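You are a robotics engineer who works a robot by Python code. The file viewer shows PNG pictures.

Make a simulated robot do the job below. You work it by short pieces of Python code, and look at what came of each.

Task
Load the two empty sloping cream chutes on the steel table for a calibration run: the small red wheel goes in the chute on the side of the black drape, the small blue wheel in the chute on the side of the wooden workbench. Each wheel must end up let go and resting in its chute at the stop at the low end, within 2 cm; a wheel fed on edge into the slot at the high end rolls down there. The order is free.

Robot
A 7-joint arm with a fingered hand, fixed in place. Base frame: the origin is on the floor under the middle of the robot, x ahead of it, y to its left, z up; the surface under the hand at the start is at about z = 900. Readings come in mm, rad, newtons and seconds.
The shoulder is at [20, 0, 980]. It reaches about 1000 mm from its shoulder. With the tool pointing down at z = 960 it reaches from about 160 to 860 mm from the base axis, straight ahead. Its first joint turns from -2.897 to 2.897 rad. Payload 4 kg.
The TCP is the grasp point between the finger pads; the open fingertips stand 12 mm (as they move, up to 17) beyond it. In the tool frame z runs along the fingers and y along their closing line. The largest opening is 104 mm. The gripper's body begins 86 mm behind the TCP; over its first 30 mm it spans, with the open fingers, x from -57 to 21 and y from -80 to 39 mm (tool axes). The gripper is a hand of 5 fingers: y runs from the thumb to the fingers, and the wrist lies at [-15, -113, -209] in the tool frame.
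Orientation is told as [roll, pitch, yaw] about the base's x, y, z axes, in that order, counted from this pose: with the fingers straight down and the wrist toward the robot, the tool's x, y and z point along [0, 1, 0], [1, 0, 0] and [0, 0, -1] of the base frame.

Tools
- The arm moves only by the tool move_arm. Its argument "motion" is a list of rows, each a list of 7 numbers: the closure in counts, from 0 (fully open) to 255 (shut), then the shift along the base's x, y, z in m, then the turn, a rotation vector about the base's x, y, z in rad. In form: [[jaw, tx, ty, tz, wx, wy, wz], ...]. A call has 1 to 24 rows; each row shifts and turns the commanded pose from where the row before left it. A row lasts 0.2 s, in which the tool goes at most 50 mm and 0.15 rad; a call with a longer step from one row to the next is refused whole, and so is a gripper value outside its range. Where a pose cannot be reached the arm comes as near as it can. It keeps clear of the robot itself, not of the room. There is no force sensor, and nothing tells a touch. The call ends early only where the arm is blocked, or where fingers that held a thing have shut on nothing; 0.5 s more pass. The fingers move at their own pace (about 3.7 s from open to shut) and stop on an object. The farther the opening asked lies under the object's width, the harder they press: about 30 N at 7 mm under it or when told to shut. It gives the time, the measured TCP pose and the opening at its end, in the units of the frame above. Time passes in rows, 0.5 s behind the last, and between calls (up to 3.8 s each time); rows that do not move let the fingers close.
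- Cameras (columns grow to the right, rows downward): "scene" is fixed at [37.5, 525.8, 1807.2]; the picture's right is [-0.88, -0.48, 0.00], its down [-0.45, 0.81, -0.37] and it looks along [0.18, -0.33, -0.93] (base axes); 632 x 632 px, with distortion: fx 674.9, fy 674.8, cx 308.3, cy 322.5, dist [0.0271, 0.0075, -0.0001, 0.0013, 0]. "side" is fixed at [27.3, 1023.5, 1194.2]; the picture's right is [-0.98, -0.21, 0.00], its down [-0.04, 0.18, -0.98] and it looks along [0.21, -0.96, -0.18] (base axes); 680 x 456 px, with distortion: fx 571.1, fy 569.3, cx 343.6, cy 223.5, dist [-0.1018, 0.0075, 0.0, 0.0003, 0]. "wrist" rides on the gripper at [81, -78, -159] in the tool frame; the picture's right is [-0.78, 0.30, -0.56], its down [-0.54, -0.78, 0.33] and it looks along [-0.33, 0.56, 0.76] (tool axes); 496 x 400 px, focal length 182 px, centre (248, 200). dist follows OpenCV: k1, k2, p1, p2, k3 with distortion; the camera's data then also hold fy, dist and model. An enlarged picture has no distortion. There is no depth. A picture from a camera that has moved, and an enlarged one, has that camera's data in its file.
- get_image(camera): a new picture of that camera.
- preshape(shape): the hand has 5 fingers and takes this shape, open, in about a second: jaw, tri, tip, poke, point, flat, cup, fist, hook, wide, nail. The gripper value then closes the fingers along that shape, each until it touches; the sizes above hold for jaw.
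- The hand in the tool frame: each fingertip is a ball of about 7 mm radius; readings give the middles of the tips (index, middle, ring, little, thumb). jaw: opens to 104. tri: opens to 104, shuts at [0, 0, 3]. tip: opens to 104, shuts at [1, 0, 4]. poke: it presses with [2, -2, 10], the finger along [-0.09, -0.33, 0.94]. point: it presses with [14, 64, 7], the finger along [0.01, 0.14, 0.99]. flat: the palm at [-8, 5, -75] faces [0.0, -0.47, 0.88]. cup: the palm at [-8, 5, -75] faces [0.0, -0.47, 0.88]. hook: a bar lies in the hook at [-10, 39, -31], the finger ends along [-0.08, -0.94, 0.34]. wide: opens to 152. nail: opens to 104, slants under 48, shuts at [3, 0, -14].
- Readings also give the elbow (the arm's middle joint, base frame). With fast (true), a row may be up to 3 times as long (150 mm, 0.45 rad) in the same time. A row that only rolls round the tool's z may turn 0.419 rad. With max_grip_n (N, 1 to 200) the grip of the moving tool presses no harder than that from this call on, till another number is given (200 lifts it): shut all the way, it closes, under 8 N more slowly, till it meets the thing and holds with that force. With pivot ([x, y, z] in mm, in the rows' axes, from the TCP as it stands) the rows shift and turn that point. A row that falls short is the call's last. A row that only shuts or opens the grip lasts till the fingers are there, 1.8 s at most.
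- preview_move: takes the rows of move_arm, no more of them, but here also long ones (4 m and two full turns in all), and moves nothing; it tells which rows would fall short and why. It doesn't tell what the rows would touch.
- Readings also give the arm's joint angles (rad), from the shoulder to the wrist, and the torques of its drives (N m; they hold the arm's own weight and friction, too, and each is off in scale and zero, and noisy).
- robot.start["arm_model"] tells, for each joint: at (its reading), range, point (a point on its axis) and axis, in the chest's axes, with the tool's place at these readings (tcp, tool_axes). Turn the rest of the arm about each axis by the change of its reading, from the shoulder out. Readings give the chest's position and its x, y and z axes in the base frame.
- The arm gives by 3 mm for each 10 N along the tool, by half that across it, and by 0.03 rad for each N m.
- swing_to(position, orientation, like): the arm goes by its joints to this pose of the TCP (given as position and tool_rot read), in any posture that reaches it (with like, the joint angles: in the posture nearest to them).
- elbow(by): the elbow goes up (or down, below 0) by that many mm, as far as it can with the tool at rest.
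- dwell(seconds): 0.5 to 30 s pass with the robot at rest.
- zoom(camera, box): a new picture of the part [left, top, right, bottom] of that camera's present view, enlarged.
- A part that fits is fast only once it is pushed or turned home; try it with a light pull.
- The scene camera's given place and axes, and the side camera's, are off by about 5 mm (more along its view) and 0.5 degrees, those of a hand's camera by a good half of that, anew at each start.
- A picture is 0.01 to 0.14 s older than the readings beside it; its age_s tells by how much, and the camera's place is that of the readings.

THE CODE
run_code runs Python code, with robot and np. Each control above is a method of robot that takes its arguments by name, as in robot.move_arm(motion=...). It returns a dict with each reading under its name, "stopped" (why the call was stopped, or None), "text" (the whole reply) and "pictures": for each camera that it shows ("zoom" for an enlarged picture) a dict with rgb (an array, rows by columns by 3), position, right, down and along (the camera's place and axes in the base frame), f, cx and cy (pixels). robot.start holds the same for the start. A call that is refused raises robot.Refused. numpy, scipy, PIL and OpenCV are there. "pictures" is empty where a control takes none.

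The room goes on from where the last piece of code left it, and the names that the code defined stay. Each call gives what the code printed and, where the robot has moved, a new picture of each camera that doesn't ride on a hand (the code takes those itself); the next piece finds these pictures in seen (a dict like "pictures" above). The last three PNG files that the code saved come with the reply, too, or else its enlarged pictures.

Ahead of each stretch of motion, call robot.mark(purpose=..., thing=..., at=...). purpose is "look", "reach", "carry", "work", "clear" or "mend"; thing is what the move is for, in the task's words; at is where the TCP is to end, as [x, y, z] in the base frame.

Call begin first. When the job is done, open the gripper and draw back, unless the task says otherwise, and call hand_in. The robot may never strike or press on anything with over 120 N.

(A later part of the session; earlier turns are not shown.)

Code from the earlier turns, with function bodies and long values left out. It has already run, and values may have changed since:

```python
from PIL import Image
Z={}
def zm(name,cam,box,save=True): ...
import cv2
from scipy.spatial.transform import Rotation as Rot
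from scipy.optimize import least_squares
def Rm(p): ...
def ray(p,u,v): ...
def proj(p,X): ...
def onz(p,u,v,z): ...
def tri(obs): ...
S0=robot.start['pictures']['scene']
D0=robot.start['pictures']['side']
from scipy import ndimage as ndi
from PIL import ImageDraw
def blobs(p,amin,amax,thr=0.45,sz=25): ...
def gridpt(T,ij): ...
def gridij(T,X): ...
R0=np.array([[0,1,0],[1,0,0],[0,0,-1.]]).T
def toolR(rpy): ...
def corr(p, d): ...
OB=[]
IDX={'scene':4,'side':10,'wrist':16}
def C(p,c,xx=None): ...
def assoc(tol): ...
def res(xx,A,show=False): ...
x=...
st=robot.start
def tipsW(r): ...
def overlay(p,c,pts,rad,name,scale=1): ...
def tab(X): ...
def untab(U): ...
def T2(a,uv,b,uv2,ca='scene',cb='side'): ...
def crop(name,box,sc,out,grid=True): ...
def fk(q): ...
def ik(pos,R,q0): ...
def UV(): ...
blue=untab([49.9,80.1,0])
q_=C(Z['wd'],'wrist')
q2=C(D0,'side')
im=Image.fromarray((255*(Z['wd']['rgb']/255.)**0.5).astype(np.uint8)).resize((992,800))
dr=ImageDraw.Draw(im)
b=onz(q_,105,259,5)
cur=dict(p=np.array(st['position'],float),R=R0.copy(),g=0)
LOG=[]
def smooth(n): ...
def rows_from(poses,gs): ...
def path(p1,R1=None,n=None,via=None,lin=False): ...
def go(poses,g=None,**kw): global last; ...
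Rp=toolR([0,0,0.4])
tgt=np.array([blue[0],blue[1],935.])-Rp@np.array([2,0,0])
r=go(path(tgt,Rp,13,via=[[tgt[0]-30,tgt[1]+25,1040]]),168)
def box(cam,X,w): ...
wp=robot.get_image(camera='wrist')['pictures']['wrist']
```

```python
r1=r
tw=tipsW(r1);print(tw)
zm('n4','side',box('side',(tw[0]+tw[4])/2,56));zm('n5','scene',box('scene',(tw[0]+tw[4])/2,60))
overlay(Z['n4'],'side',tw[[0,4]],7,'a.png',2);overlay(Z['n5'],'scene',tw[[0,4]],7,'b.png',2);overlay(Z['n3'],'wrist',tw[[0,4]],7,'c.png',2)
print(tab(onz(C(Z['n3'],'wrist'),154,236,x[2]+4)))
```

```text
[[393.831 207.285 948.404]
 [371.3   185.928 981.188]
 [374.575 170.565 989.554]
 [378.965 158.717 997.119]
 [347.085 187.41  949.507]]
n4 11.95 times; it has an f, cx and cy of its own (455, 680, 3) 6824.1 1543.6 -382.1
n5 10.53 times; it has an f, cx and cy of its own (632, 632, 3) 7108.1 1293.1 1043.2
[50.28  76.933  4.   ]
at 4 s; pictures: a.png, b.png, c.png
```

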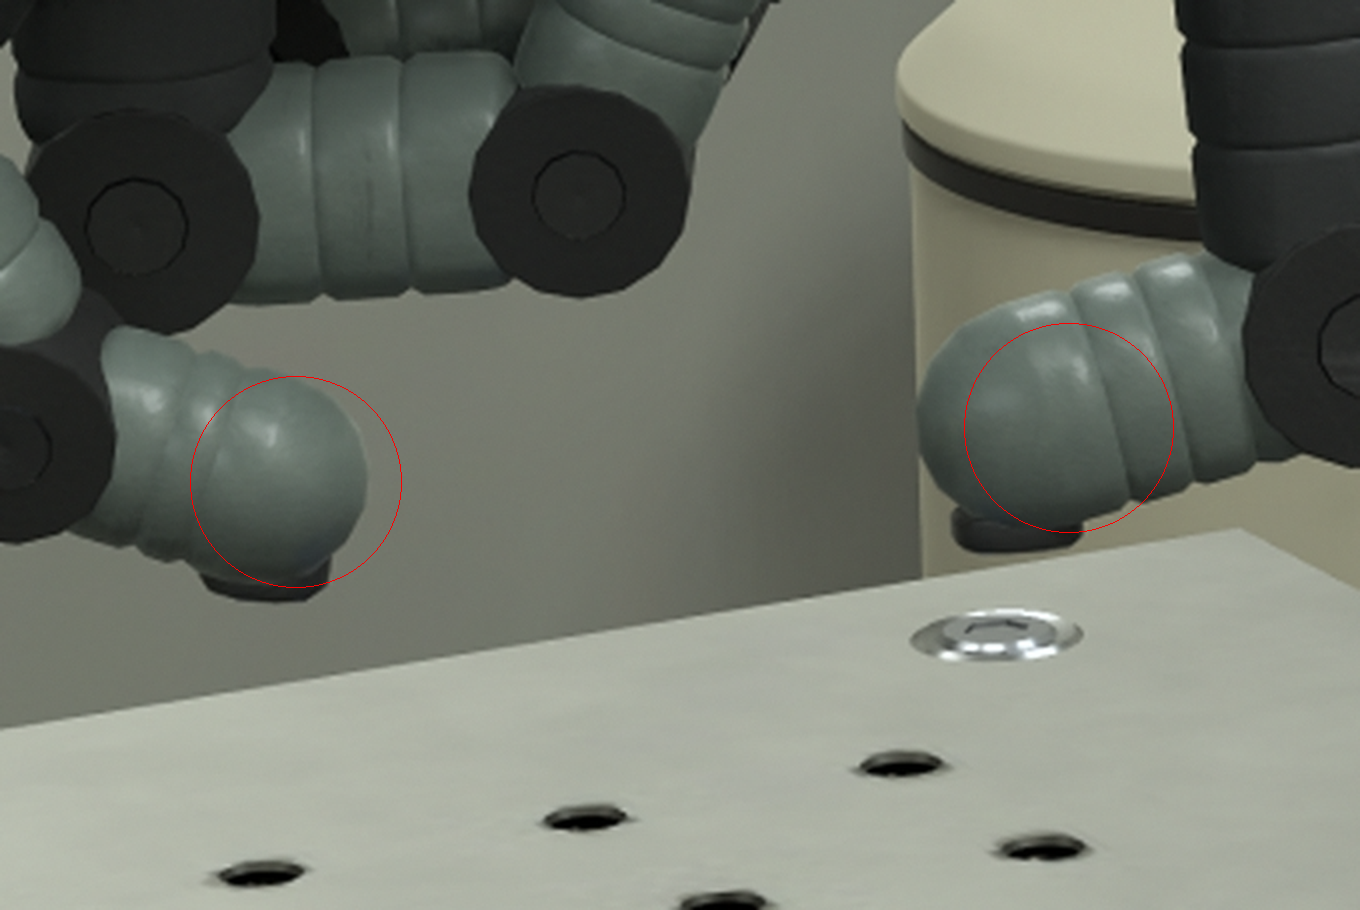

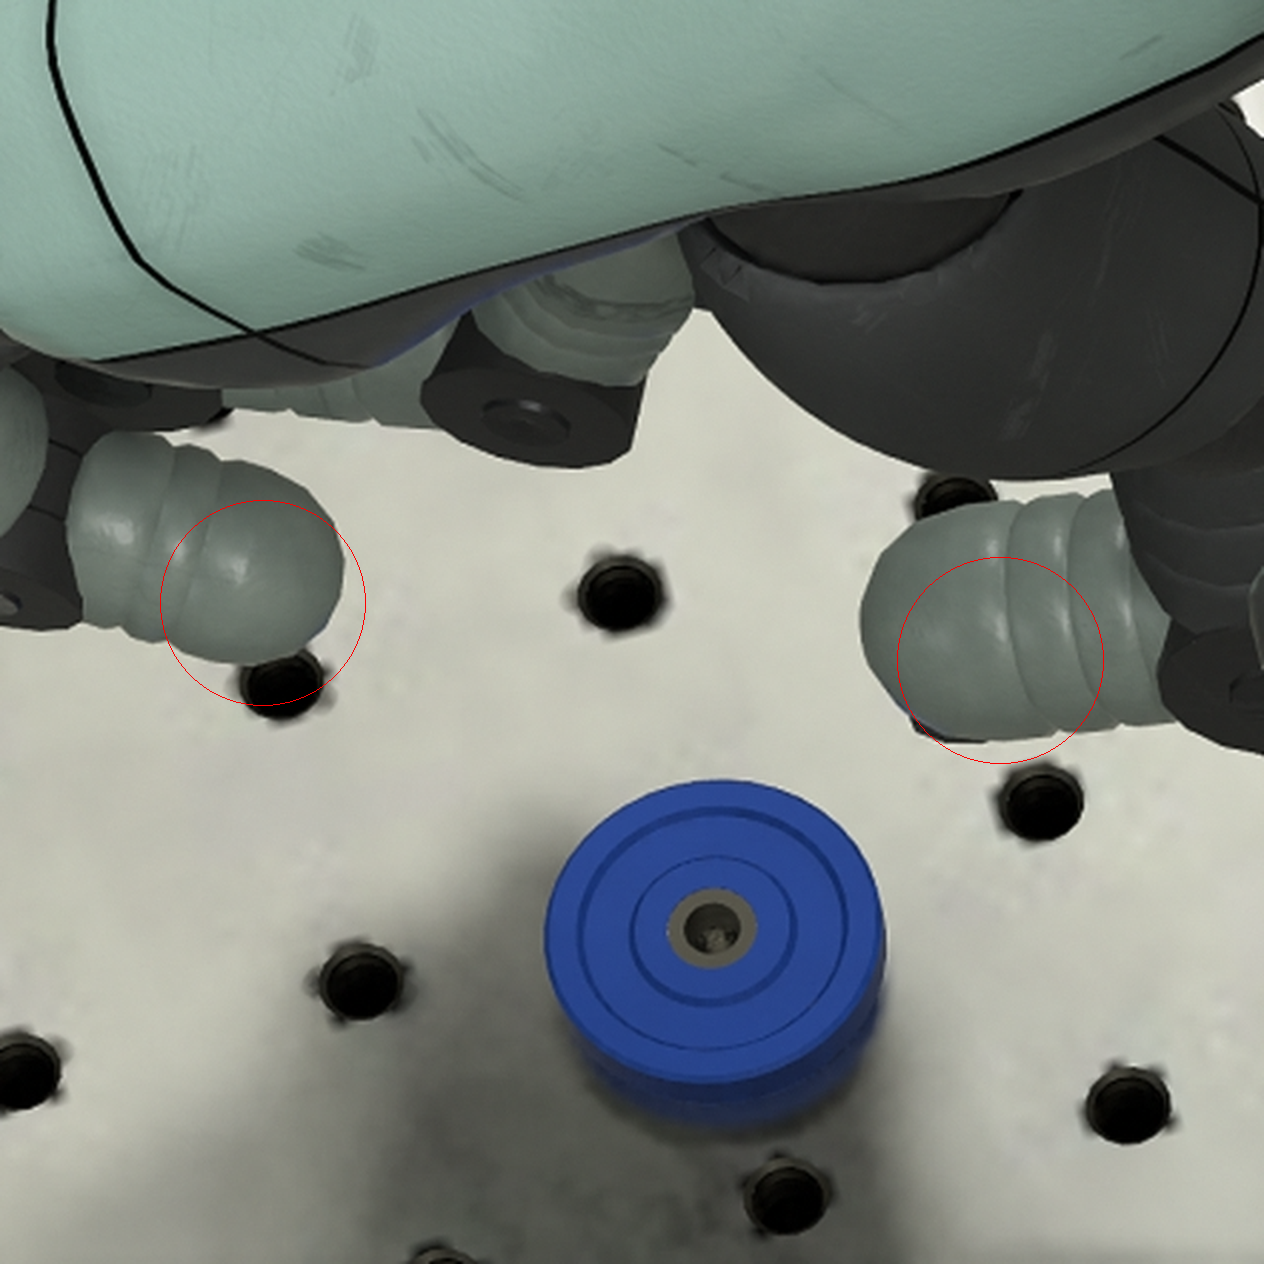

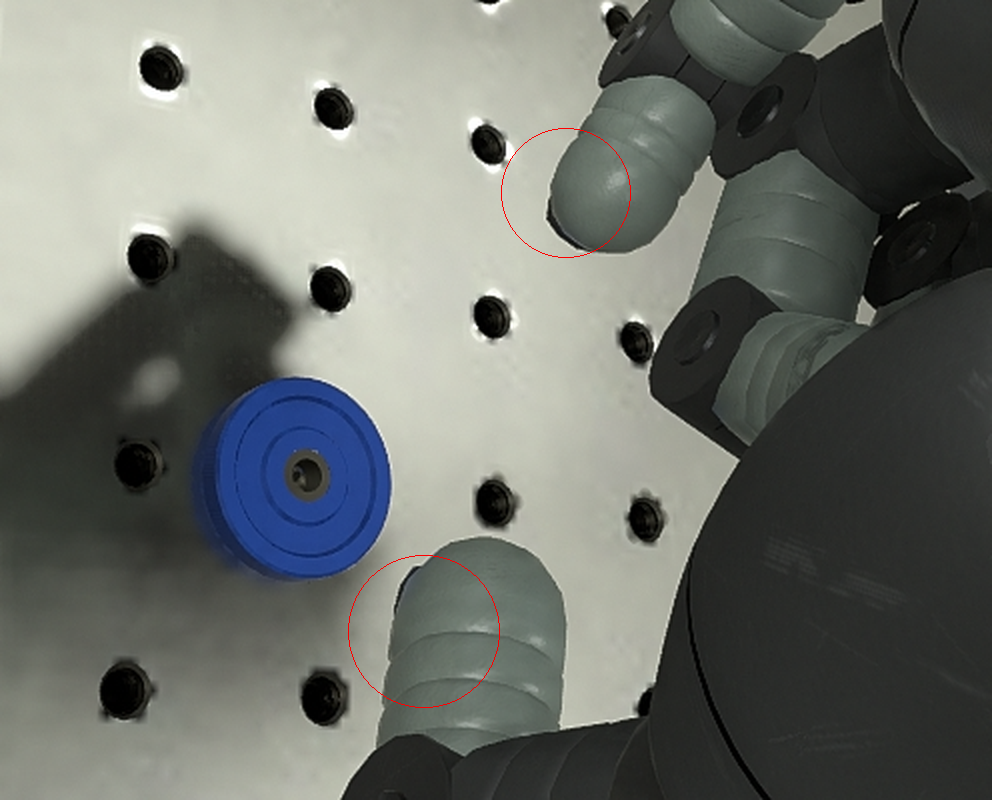

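```python
OBF=[o for o in OB if o[0]!='wrist']
WST=[(Z['w0'],blobs(Z['w0'],3,30,thr=0.65,sz=11))]
def addw(p): WST.append((p,blobs(p,3,90,thr=0.6,sz=17)))
addw(Z['w1'])
TIPS=[]
def addtip(name,c,r,k,uv2,sc=2):
    TIPS.append((c,Z[name],tipsW(r)[k],(np.array(uv2,float)+.5)/sc-.5))
addtip('n4','side',r1,0,(264,475));addtip('n4','side',r1,4,(1036,412));addtip('n5','scene',r1,0,(243,562));addtip('n5','scene',r1,4,(980,622))
addtip('n3','wrist',r1,0,(615,190));addtip('n3','wrist',r1,4,(480,622));addtip('h1','side',st,0,(287,718));addtip('h1','side',st,4,(1103,716))
def calib(show=True):
    global x
    n=len(WST);xx=np.r_[x[:22],np.zeros(6*n)]
    def cams(xx):
        out=[(c,C(p,c,xx),B) for c,p,B in OBF]
        for k,(p,B) in enumerate(WST): out.append(('wrist',corr(C(p,'wrist',xx),xx[22+6*k:28+6*k]),B[:,:2]))
        return out
    def f(xx,A,sh=False):
        r=[]
        for (c,q,B),(ok,ij) in zip(cams(xx),A):
            e=proj(q,gridpt(xx[:4],ij))-B[ok]
            if sh and c=='wrist': print(c,len(e),e.std(0))
            r.append((e/{'scene':0.5,'side':0.9,'wrist':0.4}[c]).ravel())
        for c,p,X,uv in TIPS:
            q=C(p,c,xx);e=(proj(q,X)[0]-uv)*((X-q['position'])@q['along'])/q['f']
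            if sh: print('tip',c,e)
            r.append(e/0.45)
        for c,k in (('scene',1),('side',1),('wrist',0.6)):
            r.append(xx[IDX[c]:IDX[c]+6]/(k*np.array([3,3,5,.006,.006,.006])))
        r.append((xx[22:].reshape(-1,6)/[.4,.4,.4,.002,.002,.002]).ravel())
        return np.concatenate(r)
    for tol in (0.35,0.15):
        A=[]
        for c,q,B in cams(xx):
            ij=gridij(xx[:4],np.array([onz(q,u,v,xx[2]) for u,v in B]));r=np.round(ij)
            ok=(r>=0).all(1)&(r<=20).all(1)&(np.abs(ij-r)<tol).all(1);A.append((ok,r[ok]))
        sol=least_squares(f,xx,args=(A,),loss='soft_l1',x_scale='jac');xx=sol.x
    f(xx,A,show);x=xx[:22].copy()
    print(x[:3],np.degrees(x[3]));print(xx[4:].reshape(-1,6)*[1,1,1,57.3,57.3,57.3]);print('sd',np.sqrt(np.diag(np.linalg.inv(sol.jac.T@sol.jac)))[:4])
calib()
U,V,W=UV();red=untab([-17.1,420.5,0]);blue=untab([49.9,80.1,0]);print(red,blue)
for a,b,c in [((264,475),(243,562),(615,190)),((1036,412),(980,622),(480,622))]:
    X,e=tri([(C(Z['n4'],'side'),a[0]/2,a[1]/2),(C(Z['n5'],'scene'),b[0]/2,b[1]/2),(C(Z['n3'],'wrist'),c[0]/2,c[1]/2)]);print(X,e,Rp.T@(X-np.array(r1['position'])),Rp.T@(X-blue))
```

```text
wrist 209 [0.176 0.182]
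wrist 122 [0.623 0.327]
tip side [ 0.172 -0.279]
tip side [0.086 0.293]
tip scene [-0.098  0.027]
tip scene [-0.115 -0.298]
tip wrist [-0.63  -0.016]
tip wrist [-0.245  0.118]
tip side [ 0.12  -0.255]
tip side [-0.294  0.032]
[388.903 107.351 899.3  ] 44.973489581145884
[[-2.541  0.572 -6.098 -0.398  0.21   0.395]
 [-2.638  2.766 -3.592  0.171  0.176 -0.01 ]
 [-4.847  1.323 -3.964 -0.108 -0.013 -0.058]
 [ 0.978  0.09  -0.169  0.014  0.201 -0.084]
 [ 0.005 -0.118  0.121 -0.025  0.02   0.037]]
sd [0.347 0.35  0.288 0.001]
[ 79.605 392.741 899.3  ] [367.59  199.285 899.3  ]
[394.172 206.917 948.121] [0.16, 0.35, 0.47] [  1.386  25.527 -13.621] [ -3.321  27.455 -48.822]
[346.949 187.593 949.849] [0.11, 0.33, 0.29] [  1.977 -25.493 -15.349] [ -2.73  -23.565 -50.549]
at 4 s; pictures: none, as the robot has not moved
```

```python
tgt=cur['p']+Rp@np.array([3.0,-2.3,41.3])
robot.mark(purpose='reach',thing='small blue wheel',at=[float(v) for v in tgt])
r2=go(path(tgt,Rp,7,via=[tgt+[0,0,18],tgt+[0,0,6]]))
def look(X,ws=56,wsc=64,wb=[205,195,295,268],tag='k'):
    zm(tag+'1','side',box('side',X,ws));zm(tag+'2','scene',box('scene',X,wsc));zm(tag+'3','wrist',wb)
look(blue+[0,0,6])
```

```text
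t: 5.7
position: [368.3, 197.8, 894.2]
tool_rot: [0.003, 0.002, 0.4]
grip_width: 35.4
shape: nail
fingertips: [[1.9, 25.3, -14.0], [-8.9, -3.9, -46.7], [-24.3, -6.9, -55.1], [-36.9, -7.5, -62.7], [1.8, -25.5, -14.9]]
joint angles: [-1.285, 0.021, -0.784, 2.299, -0.26, 0.192, 0.347]
joint torques: [1.14, -3.98, 0.37, -5.36, -0.07, -1.09, 0.11]
elbow: [22.5, 5.7, 1358.5]
joints allow a turn about the tool's z of: [0.0, 0.0]
chest position: [-0.6, 0.3, 979.9]
chest axes: [[1.0, 0.0, 0.0], [0.0, 1.0, 0.0], [0.0, 0.0, 1.0]]
stopped None cmd [368.024 197.321 893.7  ] err [0.276 0.479 0.5  ] rot err [ 0.002  0.003 -0.   ]
k1 11.87 times; it has an f, cx and cy of its own (455, 680, 3) 6777.2 1525.5 -690.0
k2 9.89 times; it has an f, cx and cy of its own (632, 632, 3) 6672.9 1197.8 866.5
k3 5.48 times; it has an f, cx and cy of its own (400, 496, 3) 998.0 237.0 27.4
at 6 s; pictures: scene, side, k1.png, k2.png, k3.png
```

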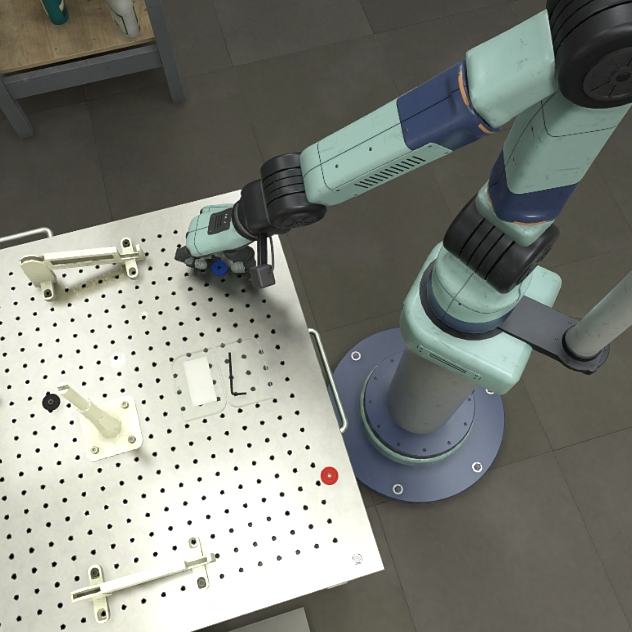

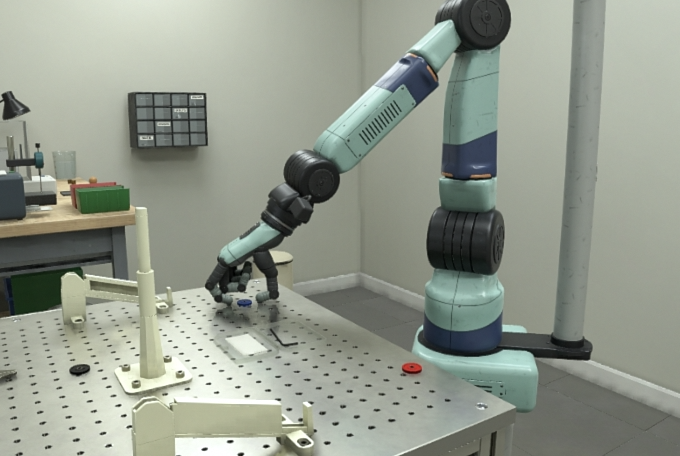

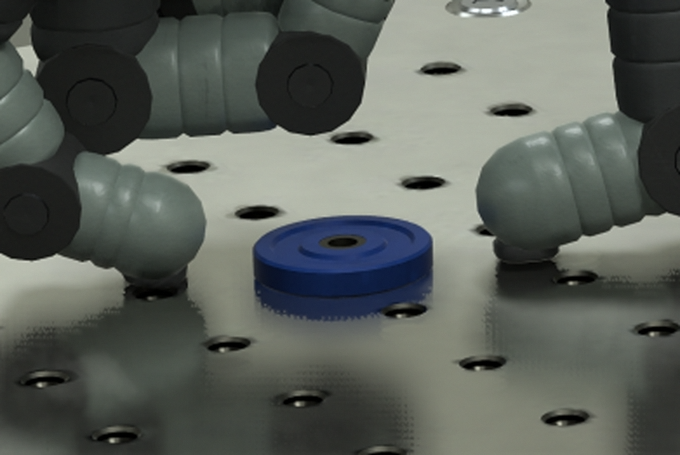

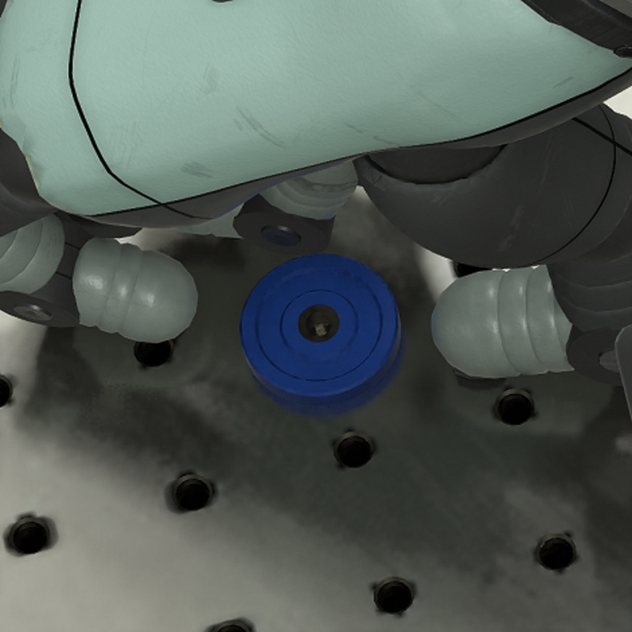

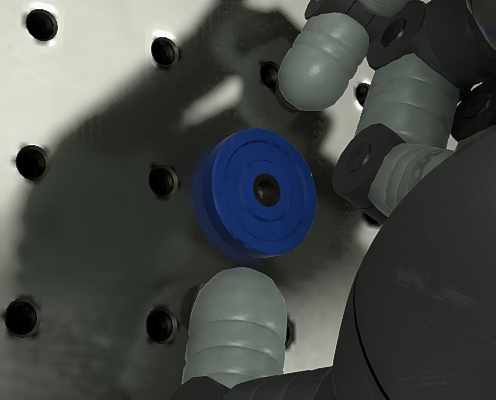

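```python
for a,b in [((153,227),(150,295)),((535,194),(488,323))]:
    X,e=tri([(C(Z['k1'],'side'),*a),(C(Z['k2'],'scene'),*b)]);print(X,e,Rp.T@(X-blue))
addw(robot.get_image(camera='wrist')['pictures']['wrist'])
p1=cur['p']+[0,0,-1.0]
r3=go([(p1,Rp)]*5,[168,255,255,255,255],max_grip_n=5)
look(blue+[0,0,6])
```

```text
[390.921 208.644 906.625] [0.13, 0.13] [-0.465 25.134 -7.325]
[343.44  189.045 908.227] [0.2, 0.2] [ -0.026 -26.232  -8.928]
t: 7.7
position: [368.5, 197.8, 894.3]
tool_rot: [0.003, 0.002, 0.4]
grip_width: 17.6
shape: nail
fingertips: [[2.7, 16.3, -12.7], [-9.1, -2.5, -55.6], [-25.6, -7.0, -63.2], [-35.3, -7.7, -68.6], [3.5, -17.6, -14.3]]
joint angles: [-1.283, 0.021, -0.784, 2.299, -0.255, 0.192, 0.34]
joint torques: [1.02, -3.59, 0.16, -4.39, -0.13, -0.74, 0.1]
elbow: [23.8, 10.0, 1359.0]
joints allow a turn about the tool's z of: [0.0, 0.0]
chest position: [-0.7, 0.3, 979.9]
chest axes: [[1.0, 0.0, 0.0001], [0.0, 1.0, 0.0], [-0.0001, 0.0, 1.0]]
stopped None cmd [368.024 197.321 892.7  ] err [0.476 0.479 1.6  ] rot err [ 0.002  0.003 -0.   ]
k1 11.87 times; it has an f, cx and cy of its own (455, 680, 3) 6777.2 1525.5 -690.0
k2 9.89 times; it has an f, cx and cy of its own (632, 632, 3) 6672.9 1197.8 866.5
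k3 5.48 times; it has an f, cx and cy of its own (400, 496, 3) 998.0 237.0 27.4
at 8 s; pictures: scene, side, k1.png, k2.png, k3.png
```

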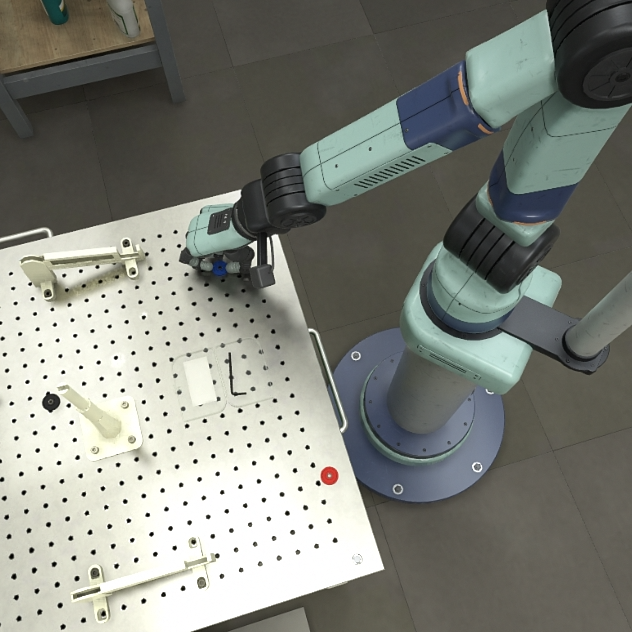

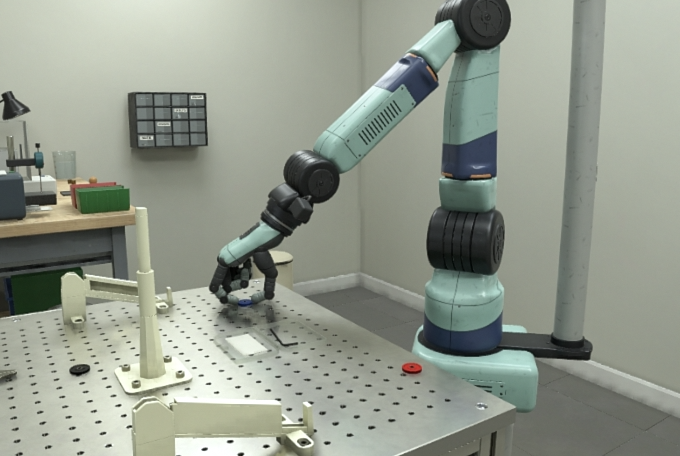

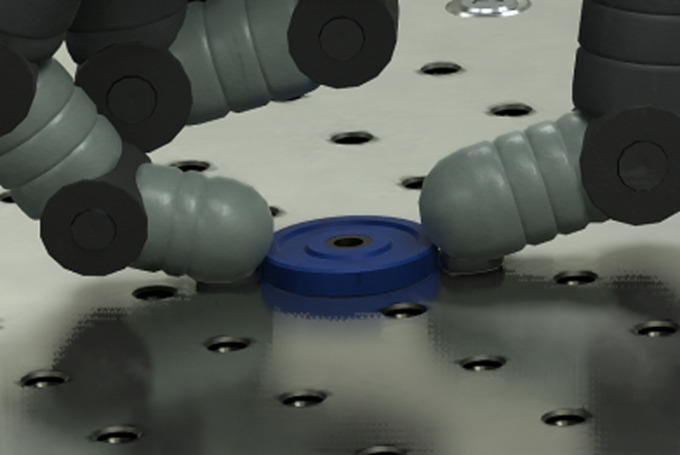

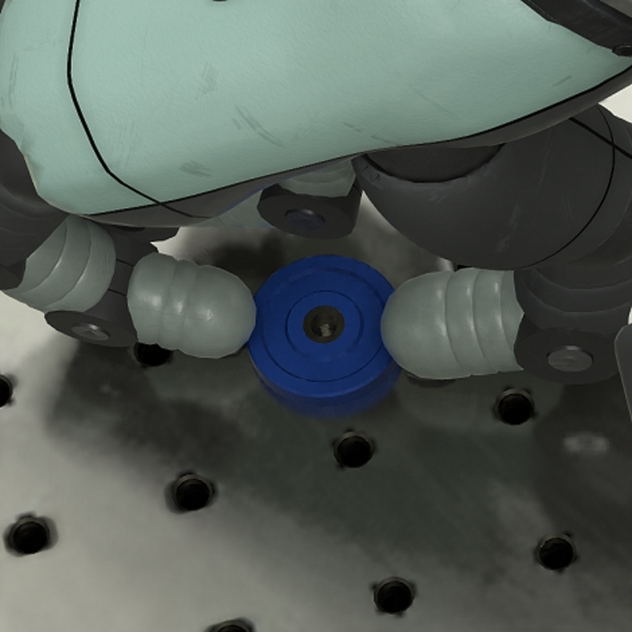

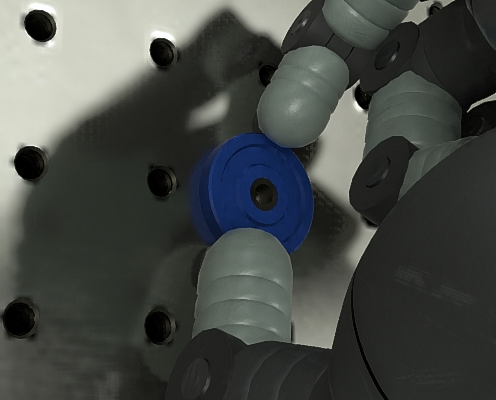

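```python
slotA=untab([298,27.8,80])
robot.mark(purpose='carry',thing='small blue wheel',at=[float(v) for v in slotA+7*V-3*W])
r4=go(path(cur['p']+[0,0,32],n=4,lin=True))
tw=tipsW(r4);look((tw[0]+tw[4])/2-[0,0,3])
```

```text
t: 8.9
position: [368.1, 196.9, 924.6]
tool_rot: [0.003, 0.002, 0.4]
grip_width: 17.0
shape: nail
fingertips: [[2.7, 16.3, -12.7], [-9.0, -3.5, -56.9], [-24.3, -5.3, -64.0], [-37.3, -6.2, -69.5], [3.3, -17.8, -14.1]]
joint angles: [-1.286, -0.077, -0.752, 2.26, -0.407, 0.316, 0.469]
joint torques: [0.81, -3.53, 0.64, -5.86, -0.22, -0.86, 0.16]
elbow: [11.8, -27.6, 1361.2]
joints allow a turn about the tool's z of: [0.0, 0.0]
chest position: [-0.6, 0.3, 979.9]
chest axes: [[1.0, 0.0, 0.0], [0.0, 1.0, 0.0], [0.0, 0.0, 1.0]]
stopped None cmd [368.024 197.321 924.7  ] err [ 0.076 -0.421 -0.1  ] rot err [ 0.002  0.003 -0.   ]
k1 11.92 times; it has an f, cx and cy of its own (455, 680, 3) 6808.3 1527.8 -481.7
k2 9.87 times; it has an f, cx and cy of its own (632, 632, 3) 6664.4 1213.1 950.7
k3 5.48 times; it has an f, cx and cy of its own (400, 496, 3) 998.0 237.0 27.4
at 9 s; pictures: scene, side, k1.png, k2.png, k3.png
```

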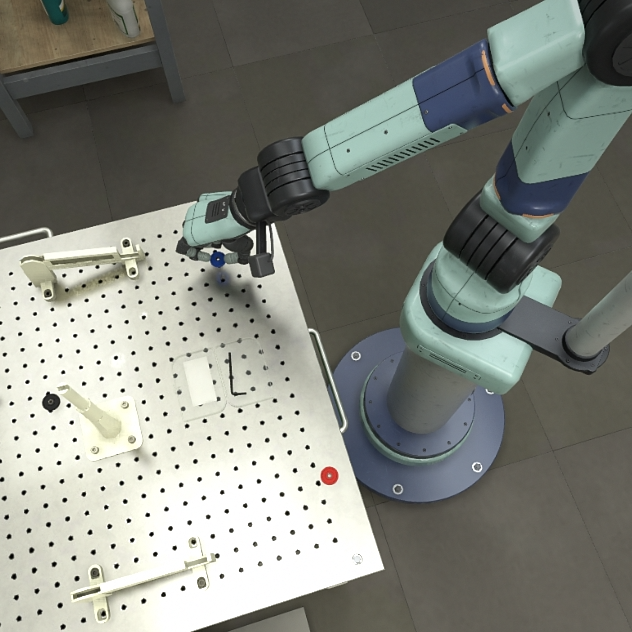

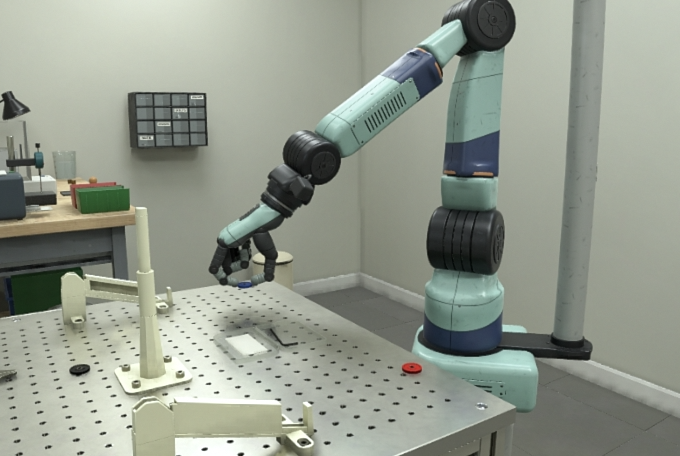

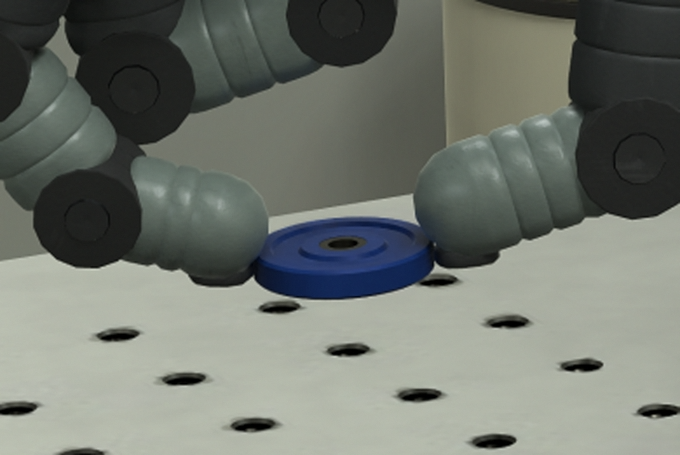

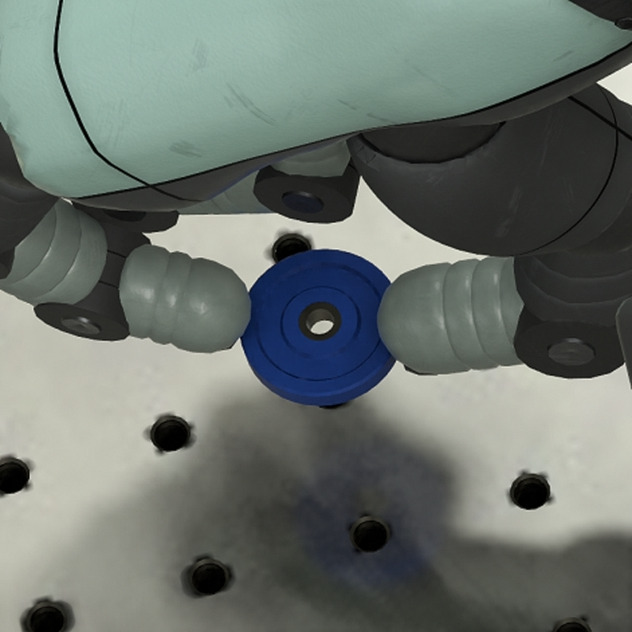

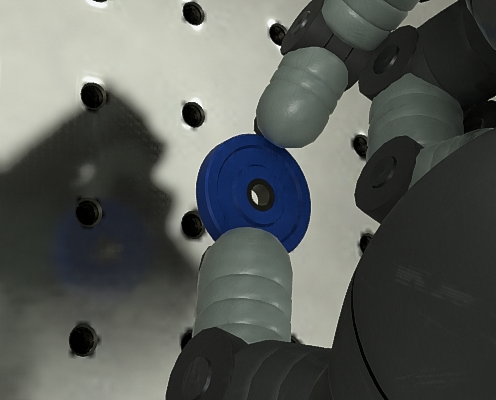

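```python
def wmask(p,col):
    a=ndi.gaussian_filter(p['rgb'].astype(float),(0.7,0.7,0))
    if col=='blue': s=a[...,2]-np.maximum(a[...,0],a[...,1]);m=(s>10)&(s>0.22*a[...,2])
    else: s=a[...,0]-np.maximum(a[...,1],a[...,2]);m=(s>14)&(s>0.3*a[...,0])
    l,n=ndi.label(m);sz=ndi.sum(m,l,range(1,n+1));m=ndi.binary_fill_holes(l==1+np.argmax(sz));return m
def wedge(p,col):
    m=wmask(p,col);cs,_=cv2.findContours(cv2.resize(m.astype(np.uint8),None,fx=2,fy=2,interpolation=cv2.INTER_NEAREST),cv2.RETR_EXTERNAL,cv2.CHAIN_APPROX_NONE);c=max(cs,key=len);h=cv2.convexHull(c)
    keep=np.array([cv2.pointPolygonTest(h,(float(a),float(b)),True)<3 for a,b in c[:,0]])
    return ((c[keep,0]+.5)/2-.5)[::4]
def cyl(c,n,R=12,h=3.7,N=90):
    n=n/np.linalg.norm(n);a=np.cross(n,[0.3,0.5,0.81]);a/=np.linalg.norm(a);b=np.cross(n,a);t=np.linspace(0,2*np.pi,N,endpoint=False)
    ring=R*(np.outer(np.cos(t),a)+np.outer(np.sin(t),b));return np.r_[c+ring+n*h/2,c+ring-n*h/2]
from scipy.spatial import ConvexHull
def fitwheel(views,col,c0,n0,draw=True):
    E=[(C(Z[nm],c),wedge(Z[nm],col)) for nm,c in views]
    n0=np.array(n0,float);a=np.cross(n0,[0.3,0.5,0.81]);a/=np.linalg.norm(a);b=np.cross(n0,a)
    def cen(v,k):
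        c=v[:3].copy()
        if views[k][1]=='wrist' and len(views)>1: c=c+v[6:9]
        return c
    def f(v):
        n=n0+v[3]*a+v[4]*b;r=[]
        for k,(q,e) in enumerate(E):
            H=ConvexHull(proj(q,cyl(cen(v,k),n))).equations
            r.append(((e@H[:,:2].T+H[:,2]).max(1))-v[5])
        r.append(v[6:9]/0.3);r.append([v[5]*3])
        return np.concatenate(r)
    v=np.r_[c0,0,0,0,0,0,0]
    v=least_squares(f,v,loss='soft_l1',x_scale='jac').x;s=least_squares(f,v,loss='cauchy',f_scale=0.7,x_scale='jac');v=s.x
    n=n0+v[3]*a+v[4]*b;n/=np.linalg.norm(n);print('fit med px',np.median(np.abs(s.fun)).round(2),'bias',v[5].round(2),'wrist shift',v[6:9])
    if draw:
        for k,((nm,c),(q,e)) in enumerate(zip(views,E)):
            im=Image.fromarray((255*(Z[nm]['rgb']/255.)**0.8).astype(np.uint8));dr=ImageDraw.Draw(im)
            for u,w in proj(q,cyl(cen(v,k),n,N=60)): dr.point((round(u),round(w)),fill='yellow')
            im.save(nm+'.png')
    return v[:3],n
VW=[('k1','side'),('k2','scene'),('k3','wrist')]
c,n=fitwheel(VW,'blue',(tw[0]+tw[4])/2-[0,0,7],[0,0,-1])
def inhand(c,n):
    ct=cur['R'].T@(c-cur['p']);nt=cur['R'].T@n;print('centre',c,'tab',tab(c),'n',n,'| in commanded tool',ct,nt);return ct,nt
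ct,nt=inhand(c,n)
RA=np.c_[W,U,V]
pre=untab([298,27.8,105])-RA@ct
ps=path(pre,RA,20,via=[cur['p']+[0,0,130],pre+[0,0,60]-60*U])
rows=rows_from(ps,[255]*len(ps));print(np.abs(np.linalg.norm(np.array(rows)[:,1:4],axis=1)).max(),np.linalg.norm(np.array(rows)[:,4:],axis=1).max())
print(robot.preview_move(motion=rows)['text'])
q=np.array(last['joint angles'])
HB=np.array([[a,b,c_] for a in(-58,24) for b in(-68,65) for c_ in(-129,0)])
for p_,R_ in ps:
    q,e=ik(p_,R_,q);pts=fk(q)[2];print(tab(p_).round(),q.round(2),'elb',tab(pts[3]).round(),'wr',tab(pts[5]).round(),'low',tab(p_+HB@R_.T)[:,2].min().round())
```

```text
fit med px 0.38 bias -1.51 wrist shift [-1.214 -1.979  0.736]
centre [366.189 198.85  930.651] tab [48.601 80.783 31.352] n [-0.005 -0.036 -0.999] | in commanded tool [ 2.123 -1.095 -5.951] [-0.031 -0.019  0.999]
0.022766129300919164 0.1062285956284625
every row is in reach
fingertips at the last pose, as now bent (base frame): [[597.0, 344.0, 1005.0], [614.0, 300.0, 993.0], [618.0, 293.0, 977.0], [621.0, 289.0, 965.0], [573.0, 319.0, 1005.0]]
[49. 78. 34.] [-1.33 -0.1  -0.81  2.24 -0.3   0.34  0.35] elb [-369.  166.  459.] wr [-63.  99. 243.] low 31.0
[50. 78. 45.] [-1.39 -0.13 -0.89  2.22 -0.18  0.37  0.23] elb [-377.  157.  457.] wr [-64.  88. 254.] low 39.0
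[53. 77. 58.] [-1.47 -0.16 -1.    2.19 -0.07  0.42  0.11] elb [-385.  146.  456.] wr [-64.  73. 266.] low 48.0
[59. 76. 72.] [-1.58 -0.2  -1.13  2.15  0.03  0.47  0.01] elb [-389.  132.  453.] wr [-61.  56. 278.] low 58.0
[67. 74. 86.] [-1.73 -0.24 -1.29  2.09  0.1   0.52 -0.06] elb [-390.  112.  450.] wr [-55.  36. 287.] low 66.0
[ 78.  72. 100.] [-1.88 -0.31 -1.44  2.03  0.13  0.57 -0.08] elb [-389.   83.  443.] wr [-46.  14. 294.] low 74.0
[ 93.  68. 112.] [-2.02 -0.39 -1.56  1.97  0.14  0.62 -0.07] elb [-385.   49.  432.] wr [-34. -10. 298.] low 81.0
[110.  65. 122.] [-2.13 -0.48 -1.64  1.9   0.14  0.66 -0.07] elb [-376.   13.  417.] wr [-19. -34. 297.] low 86.0
[130.  60. 130.] [-2.23 -0.58 -1.71  1.82  0.14  0.69 -0.06] elb [-363.  -21.  398.] wr [  0. -57. 291.] low 88.0
[151.  56. 135.] [-2.32 -0.68 -1.76  1.74  0.15  0.72 -0.06] elb [-346.  -53.  376.] wr [ 21. -80. 281.] low 89.0
[174.  52. 138.] [-2.39 -0.78 -1.79  1.67  0.17  0.75 -0.06] elb [-327.  -82.  351.] wr [  43. -101.  267.] low 88.0
[196.  47. 139.] [-2.46 -0.88 -1.81  1.59  0.19  0.78 -0.07] elb [-306. -106.  323.] wr [  66. -120.  249.] low 86.0
[217.  44. 137.] [-2.52 -0.98 -1.82  1.51  0.21  0.81 -0.08] elb [-286. -125.  294.] wr [  88. -136.  228.] low 82.0
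[236.  40. 134.] [-2.57 -1.07 -1.83  1.44  0.23  0.83 -0.1 ] elb [-265. -139.  265.] wr [ 110. -149.  205.] low 77.0
[253.  38. 129.] [-2.62 -1.15 -1.83  1.37  0.25  0.86 -0.11] elb [-247. -149.  236.] wr [ 129. -159.  181.] low 71.0
[268.  36. 124.] [-2.66 -1.22 -1.82  1.31  0.27  0.89 -0.12] elb [-230. -155.  210.] wr [ 146. -166.  158.] low 65.0
[279.  35. 118.] [-2.69 -1.29 -1.82  1.26  0.29  0.92 -0.14] elb [-216. -159.  187.] wr [ 160. -171.  135.] low 59.0
[288.  34. 112.] [-2.72 -1.34 -1.81  1.22  0.3   0.94 -0.15] elb [-205. -160.  167.] wr [ 172. -174.  116.] low 53.0
[295.  34. 107.] [-2.74 -1.38 -1.8   1.18  0.32  0.96 -0.16] elb [-196. -160.  151.] wr [ 180. -175.  100.] low 48.0
[299.  34. 103.] [-2.76 -1.41 -1.79  1.16  0.33  0.97 -0.17] elb [-190. -160.  140.] wr [ 186. -175.   88.] low 45.0
at 9 s; pictures: scene, side, k1.png, k2.png, k3.png
```

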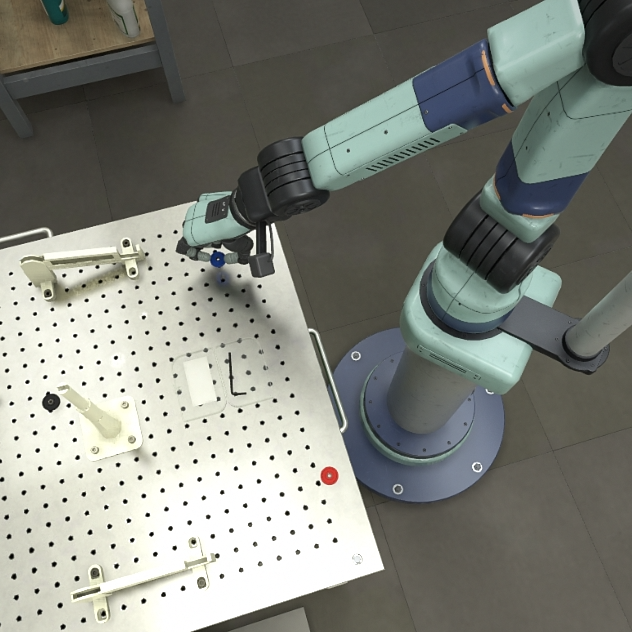

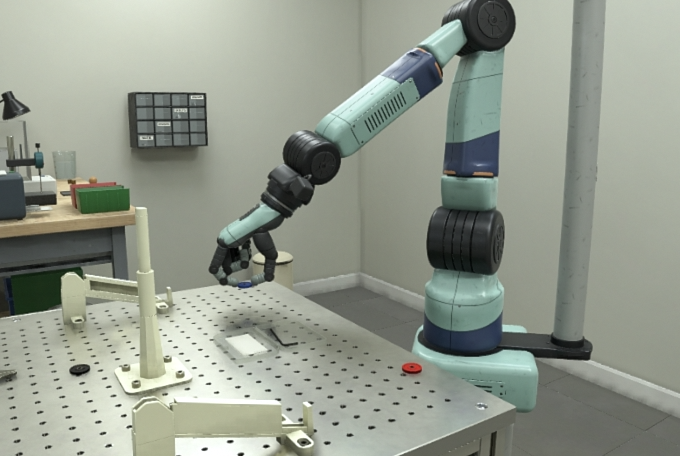

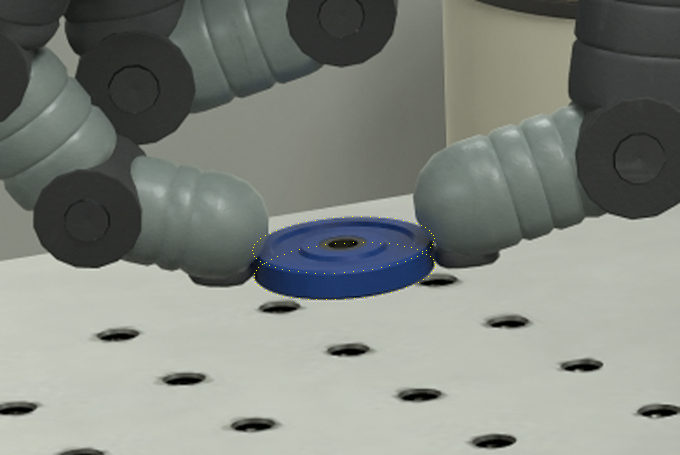

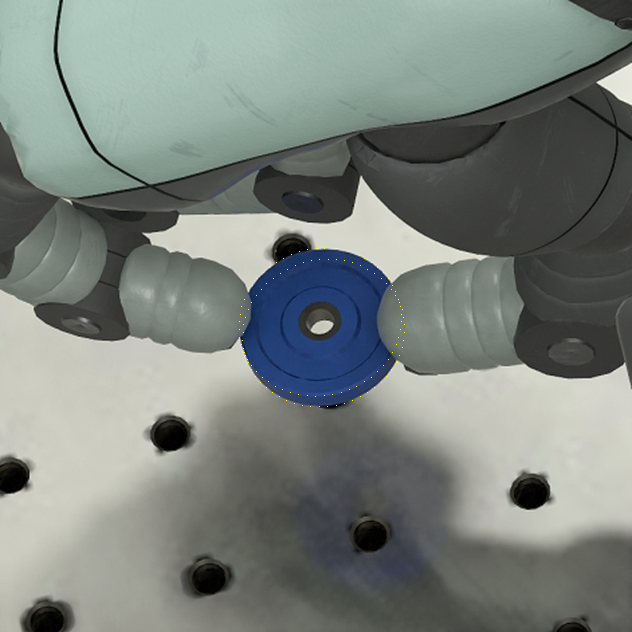

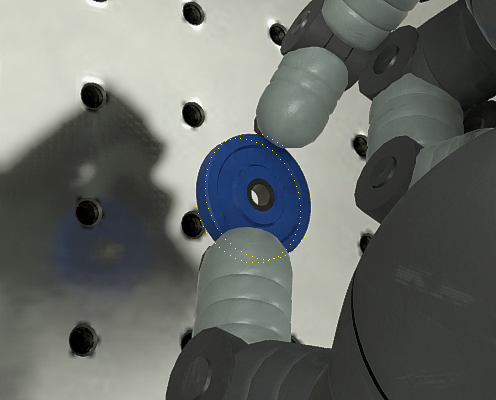

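```python
pre=untab([298.5,27.8,100])-RA@ct
ps=path(pre,RA,20,via=[cur['p']+[0,0,130],pre+[0,0,65]-60*U])
r5=go(ps)
c=cur['p']+cur['R']@ct
look(c-[0,0,12],70,70)
```

```text
t: 13.4
position: [576.7, 341.9, 997.6]
tool_rot: [1.573, -0.002, 0.784]
grip_width: 17.0
shape: nail
fingertips: [[2.7, 16.3, -12.7], [-9.0, -3.5, -56.9], [-24.3, -5.3, -64.0], [-37.3, -6.2, -69.5], [3.3, -17.8, -14.1]]
joint angles: [-2.765, -1.393, -1.841, 1.164, 0.394, 0.981, -0.209]
joint torques: [1.16, 27.0, 6.3, -0.92, 0.85, 0.26, 0.06]
elbow: [366.6, -137.1, 1047.1]
joints allow a turn about the tool's z of: [0.873, -0.524]
chest position: [-0.6, 0.3, 979.9]
chest axes: [[1.0, 0.0, 0.0], [0.0, 1.0, 0.0], [0.0, 0.0, 1.0]]
stopped None cmd [576.992 342.976 997.177] err [-0.292 -1.076  0.423] rot err [ 0.003  0.    -0.001]
k1 8.96 times; it has an f, cx and cy of its own (455, 680, 3) 5117.6 2844.3 -150.1
k2 9.05 times; it has an f, cx and cy of its own (632, 632, 3) 6104.5 2779.3 937.9
k3 5.48 times; it has an f, cx and cy of its own (400, 496, 3) 998.0 237.0 27.4
at 13 s; pictures: scene, side, k1.png, k2.png, k3.png
```

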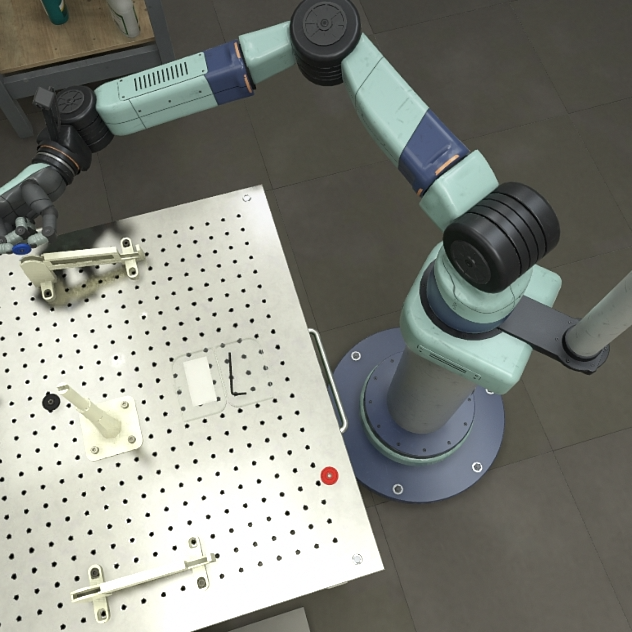

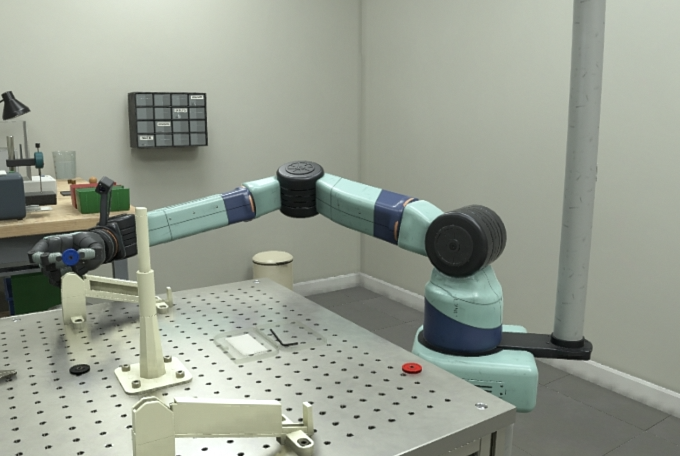

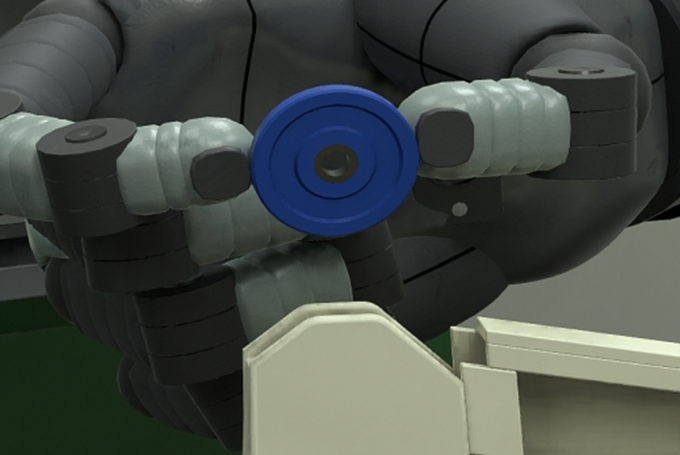

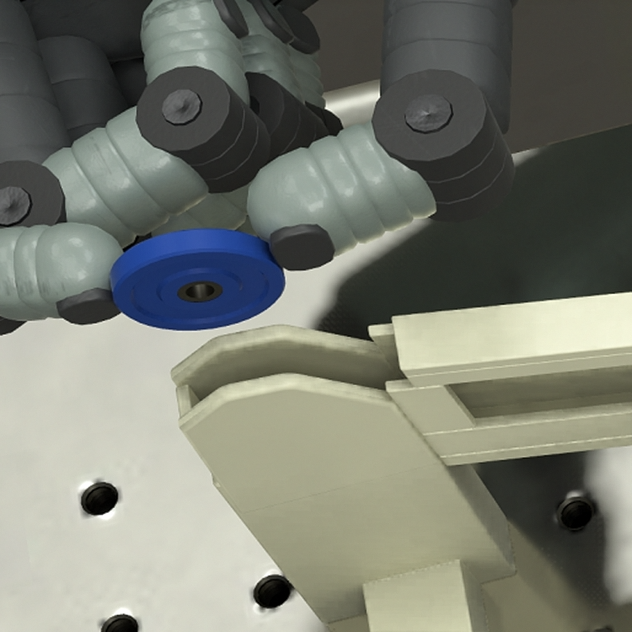

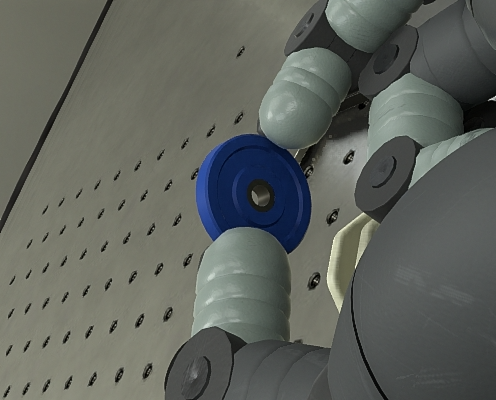

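```python
c,n=fitwheel(VW[:2],'blue',cur['p']+cur['R']@ct,V);ct,nt=inhand(c,n);print('n tab',n@U,n@V,n@W)
c_,n_=fitwheel(VW,'blue',c,V);inhand(c_,n_)
for nm,a,b in [('far cheek end',(125.5,225),(151,110)),('near cheek end',(133,274),(155,117)),('near rail outer',(341.5,242),(304,119.5)),('far rail inner',(324.5,186),(297,95)),('roof far',(346.5,167),(315,87)),('roof near',(355,220),(323,97))]:
    print(nm,T2('c1',a,'s4',b))
wp=robot.get_image(camera='wrist')['pictures']['wrist'];Z['w5']=wp
Image.fromarray(wp['rgb']).resize((992,800),Image.LANCZOS).save('w.png')
```

```text
fit med px 0.35 bias 0.03 wrist shift [0. 0. 0.]
centre [581.363 337.582 997.946] tab [298.875  26.847  98.647] n [-0.703  0.71  -0.042] | in commanded tool [ 0.77  -0.72  -6.905] [-0.042  0.005  0.999]
n tab 0.004710222917419482 0.9991098503406356 -0.041920409735367474
fit med px 0.33 bias 0.02 wrist shift [-1.467  1.26   0.335]
centre [581.36  337.585 997.947] tab [298.876  26.851  98.648] n [-0.704  0.709 -0.042] | in commanded tool [ 0.771 -0.72  -6.901] [-0.042  0.003  0.999]
far cheek end (array([314.013,  23.275,  69.076]), [0.05, 0.05])
near cheek end (array([314.043,  32.255,  69.565]), [0.21, 0.21])
near rail outer (array([283.96 ,  32.779,  64.421]), [0.18, 0.18])
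far rail inner (array([283.971,  24.752,  68.313]), [0.16, 0.16])
roof far (array([279.908,  23.023,  69.216]), [0.09, 0.09])
roof near (array([279.844,  32.561,  69.124]), [0.09, 0.09])
at 13 s; pictures: k2.png, k3.png, w.png
```

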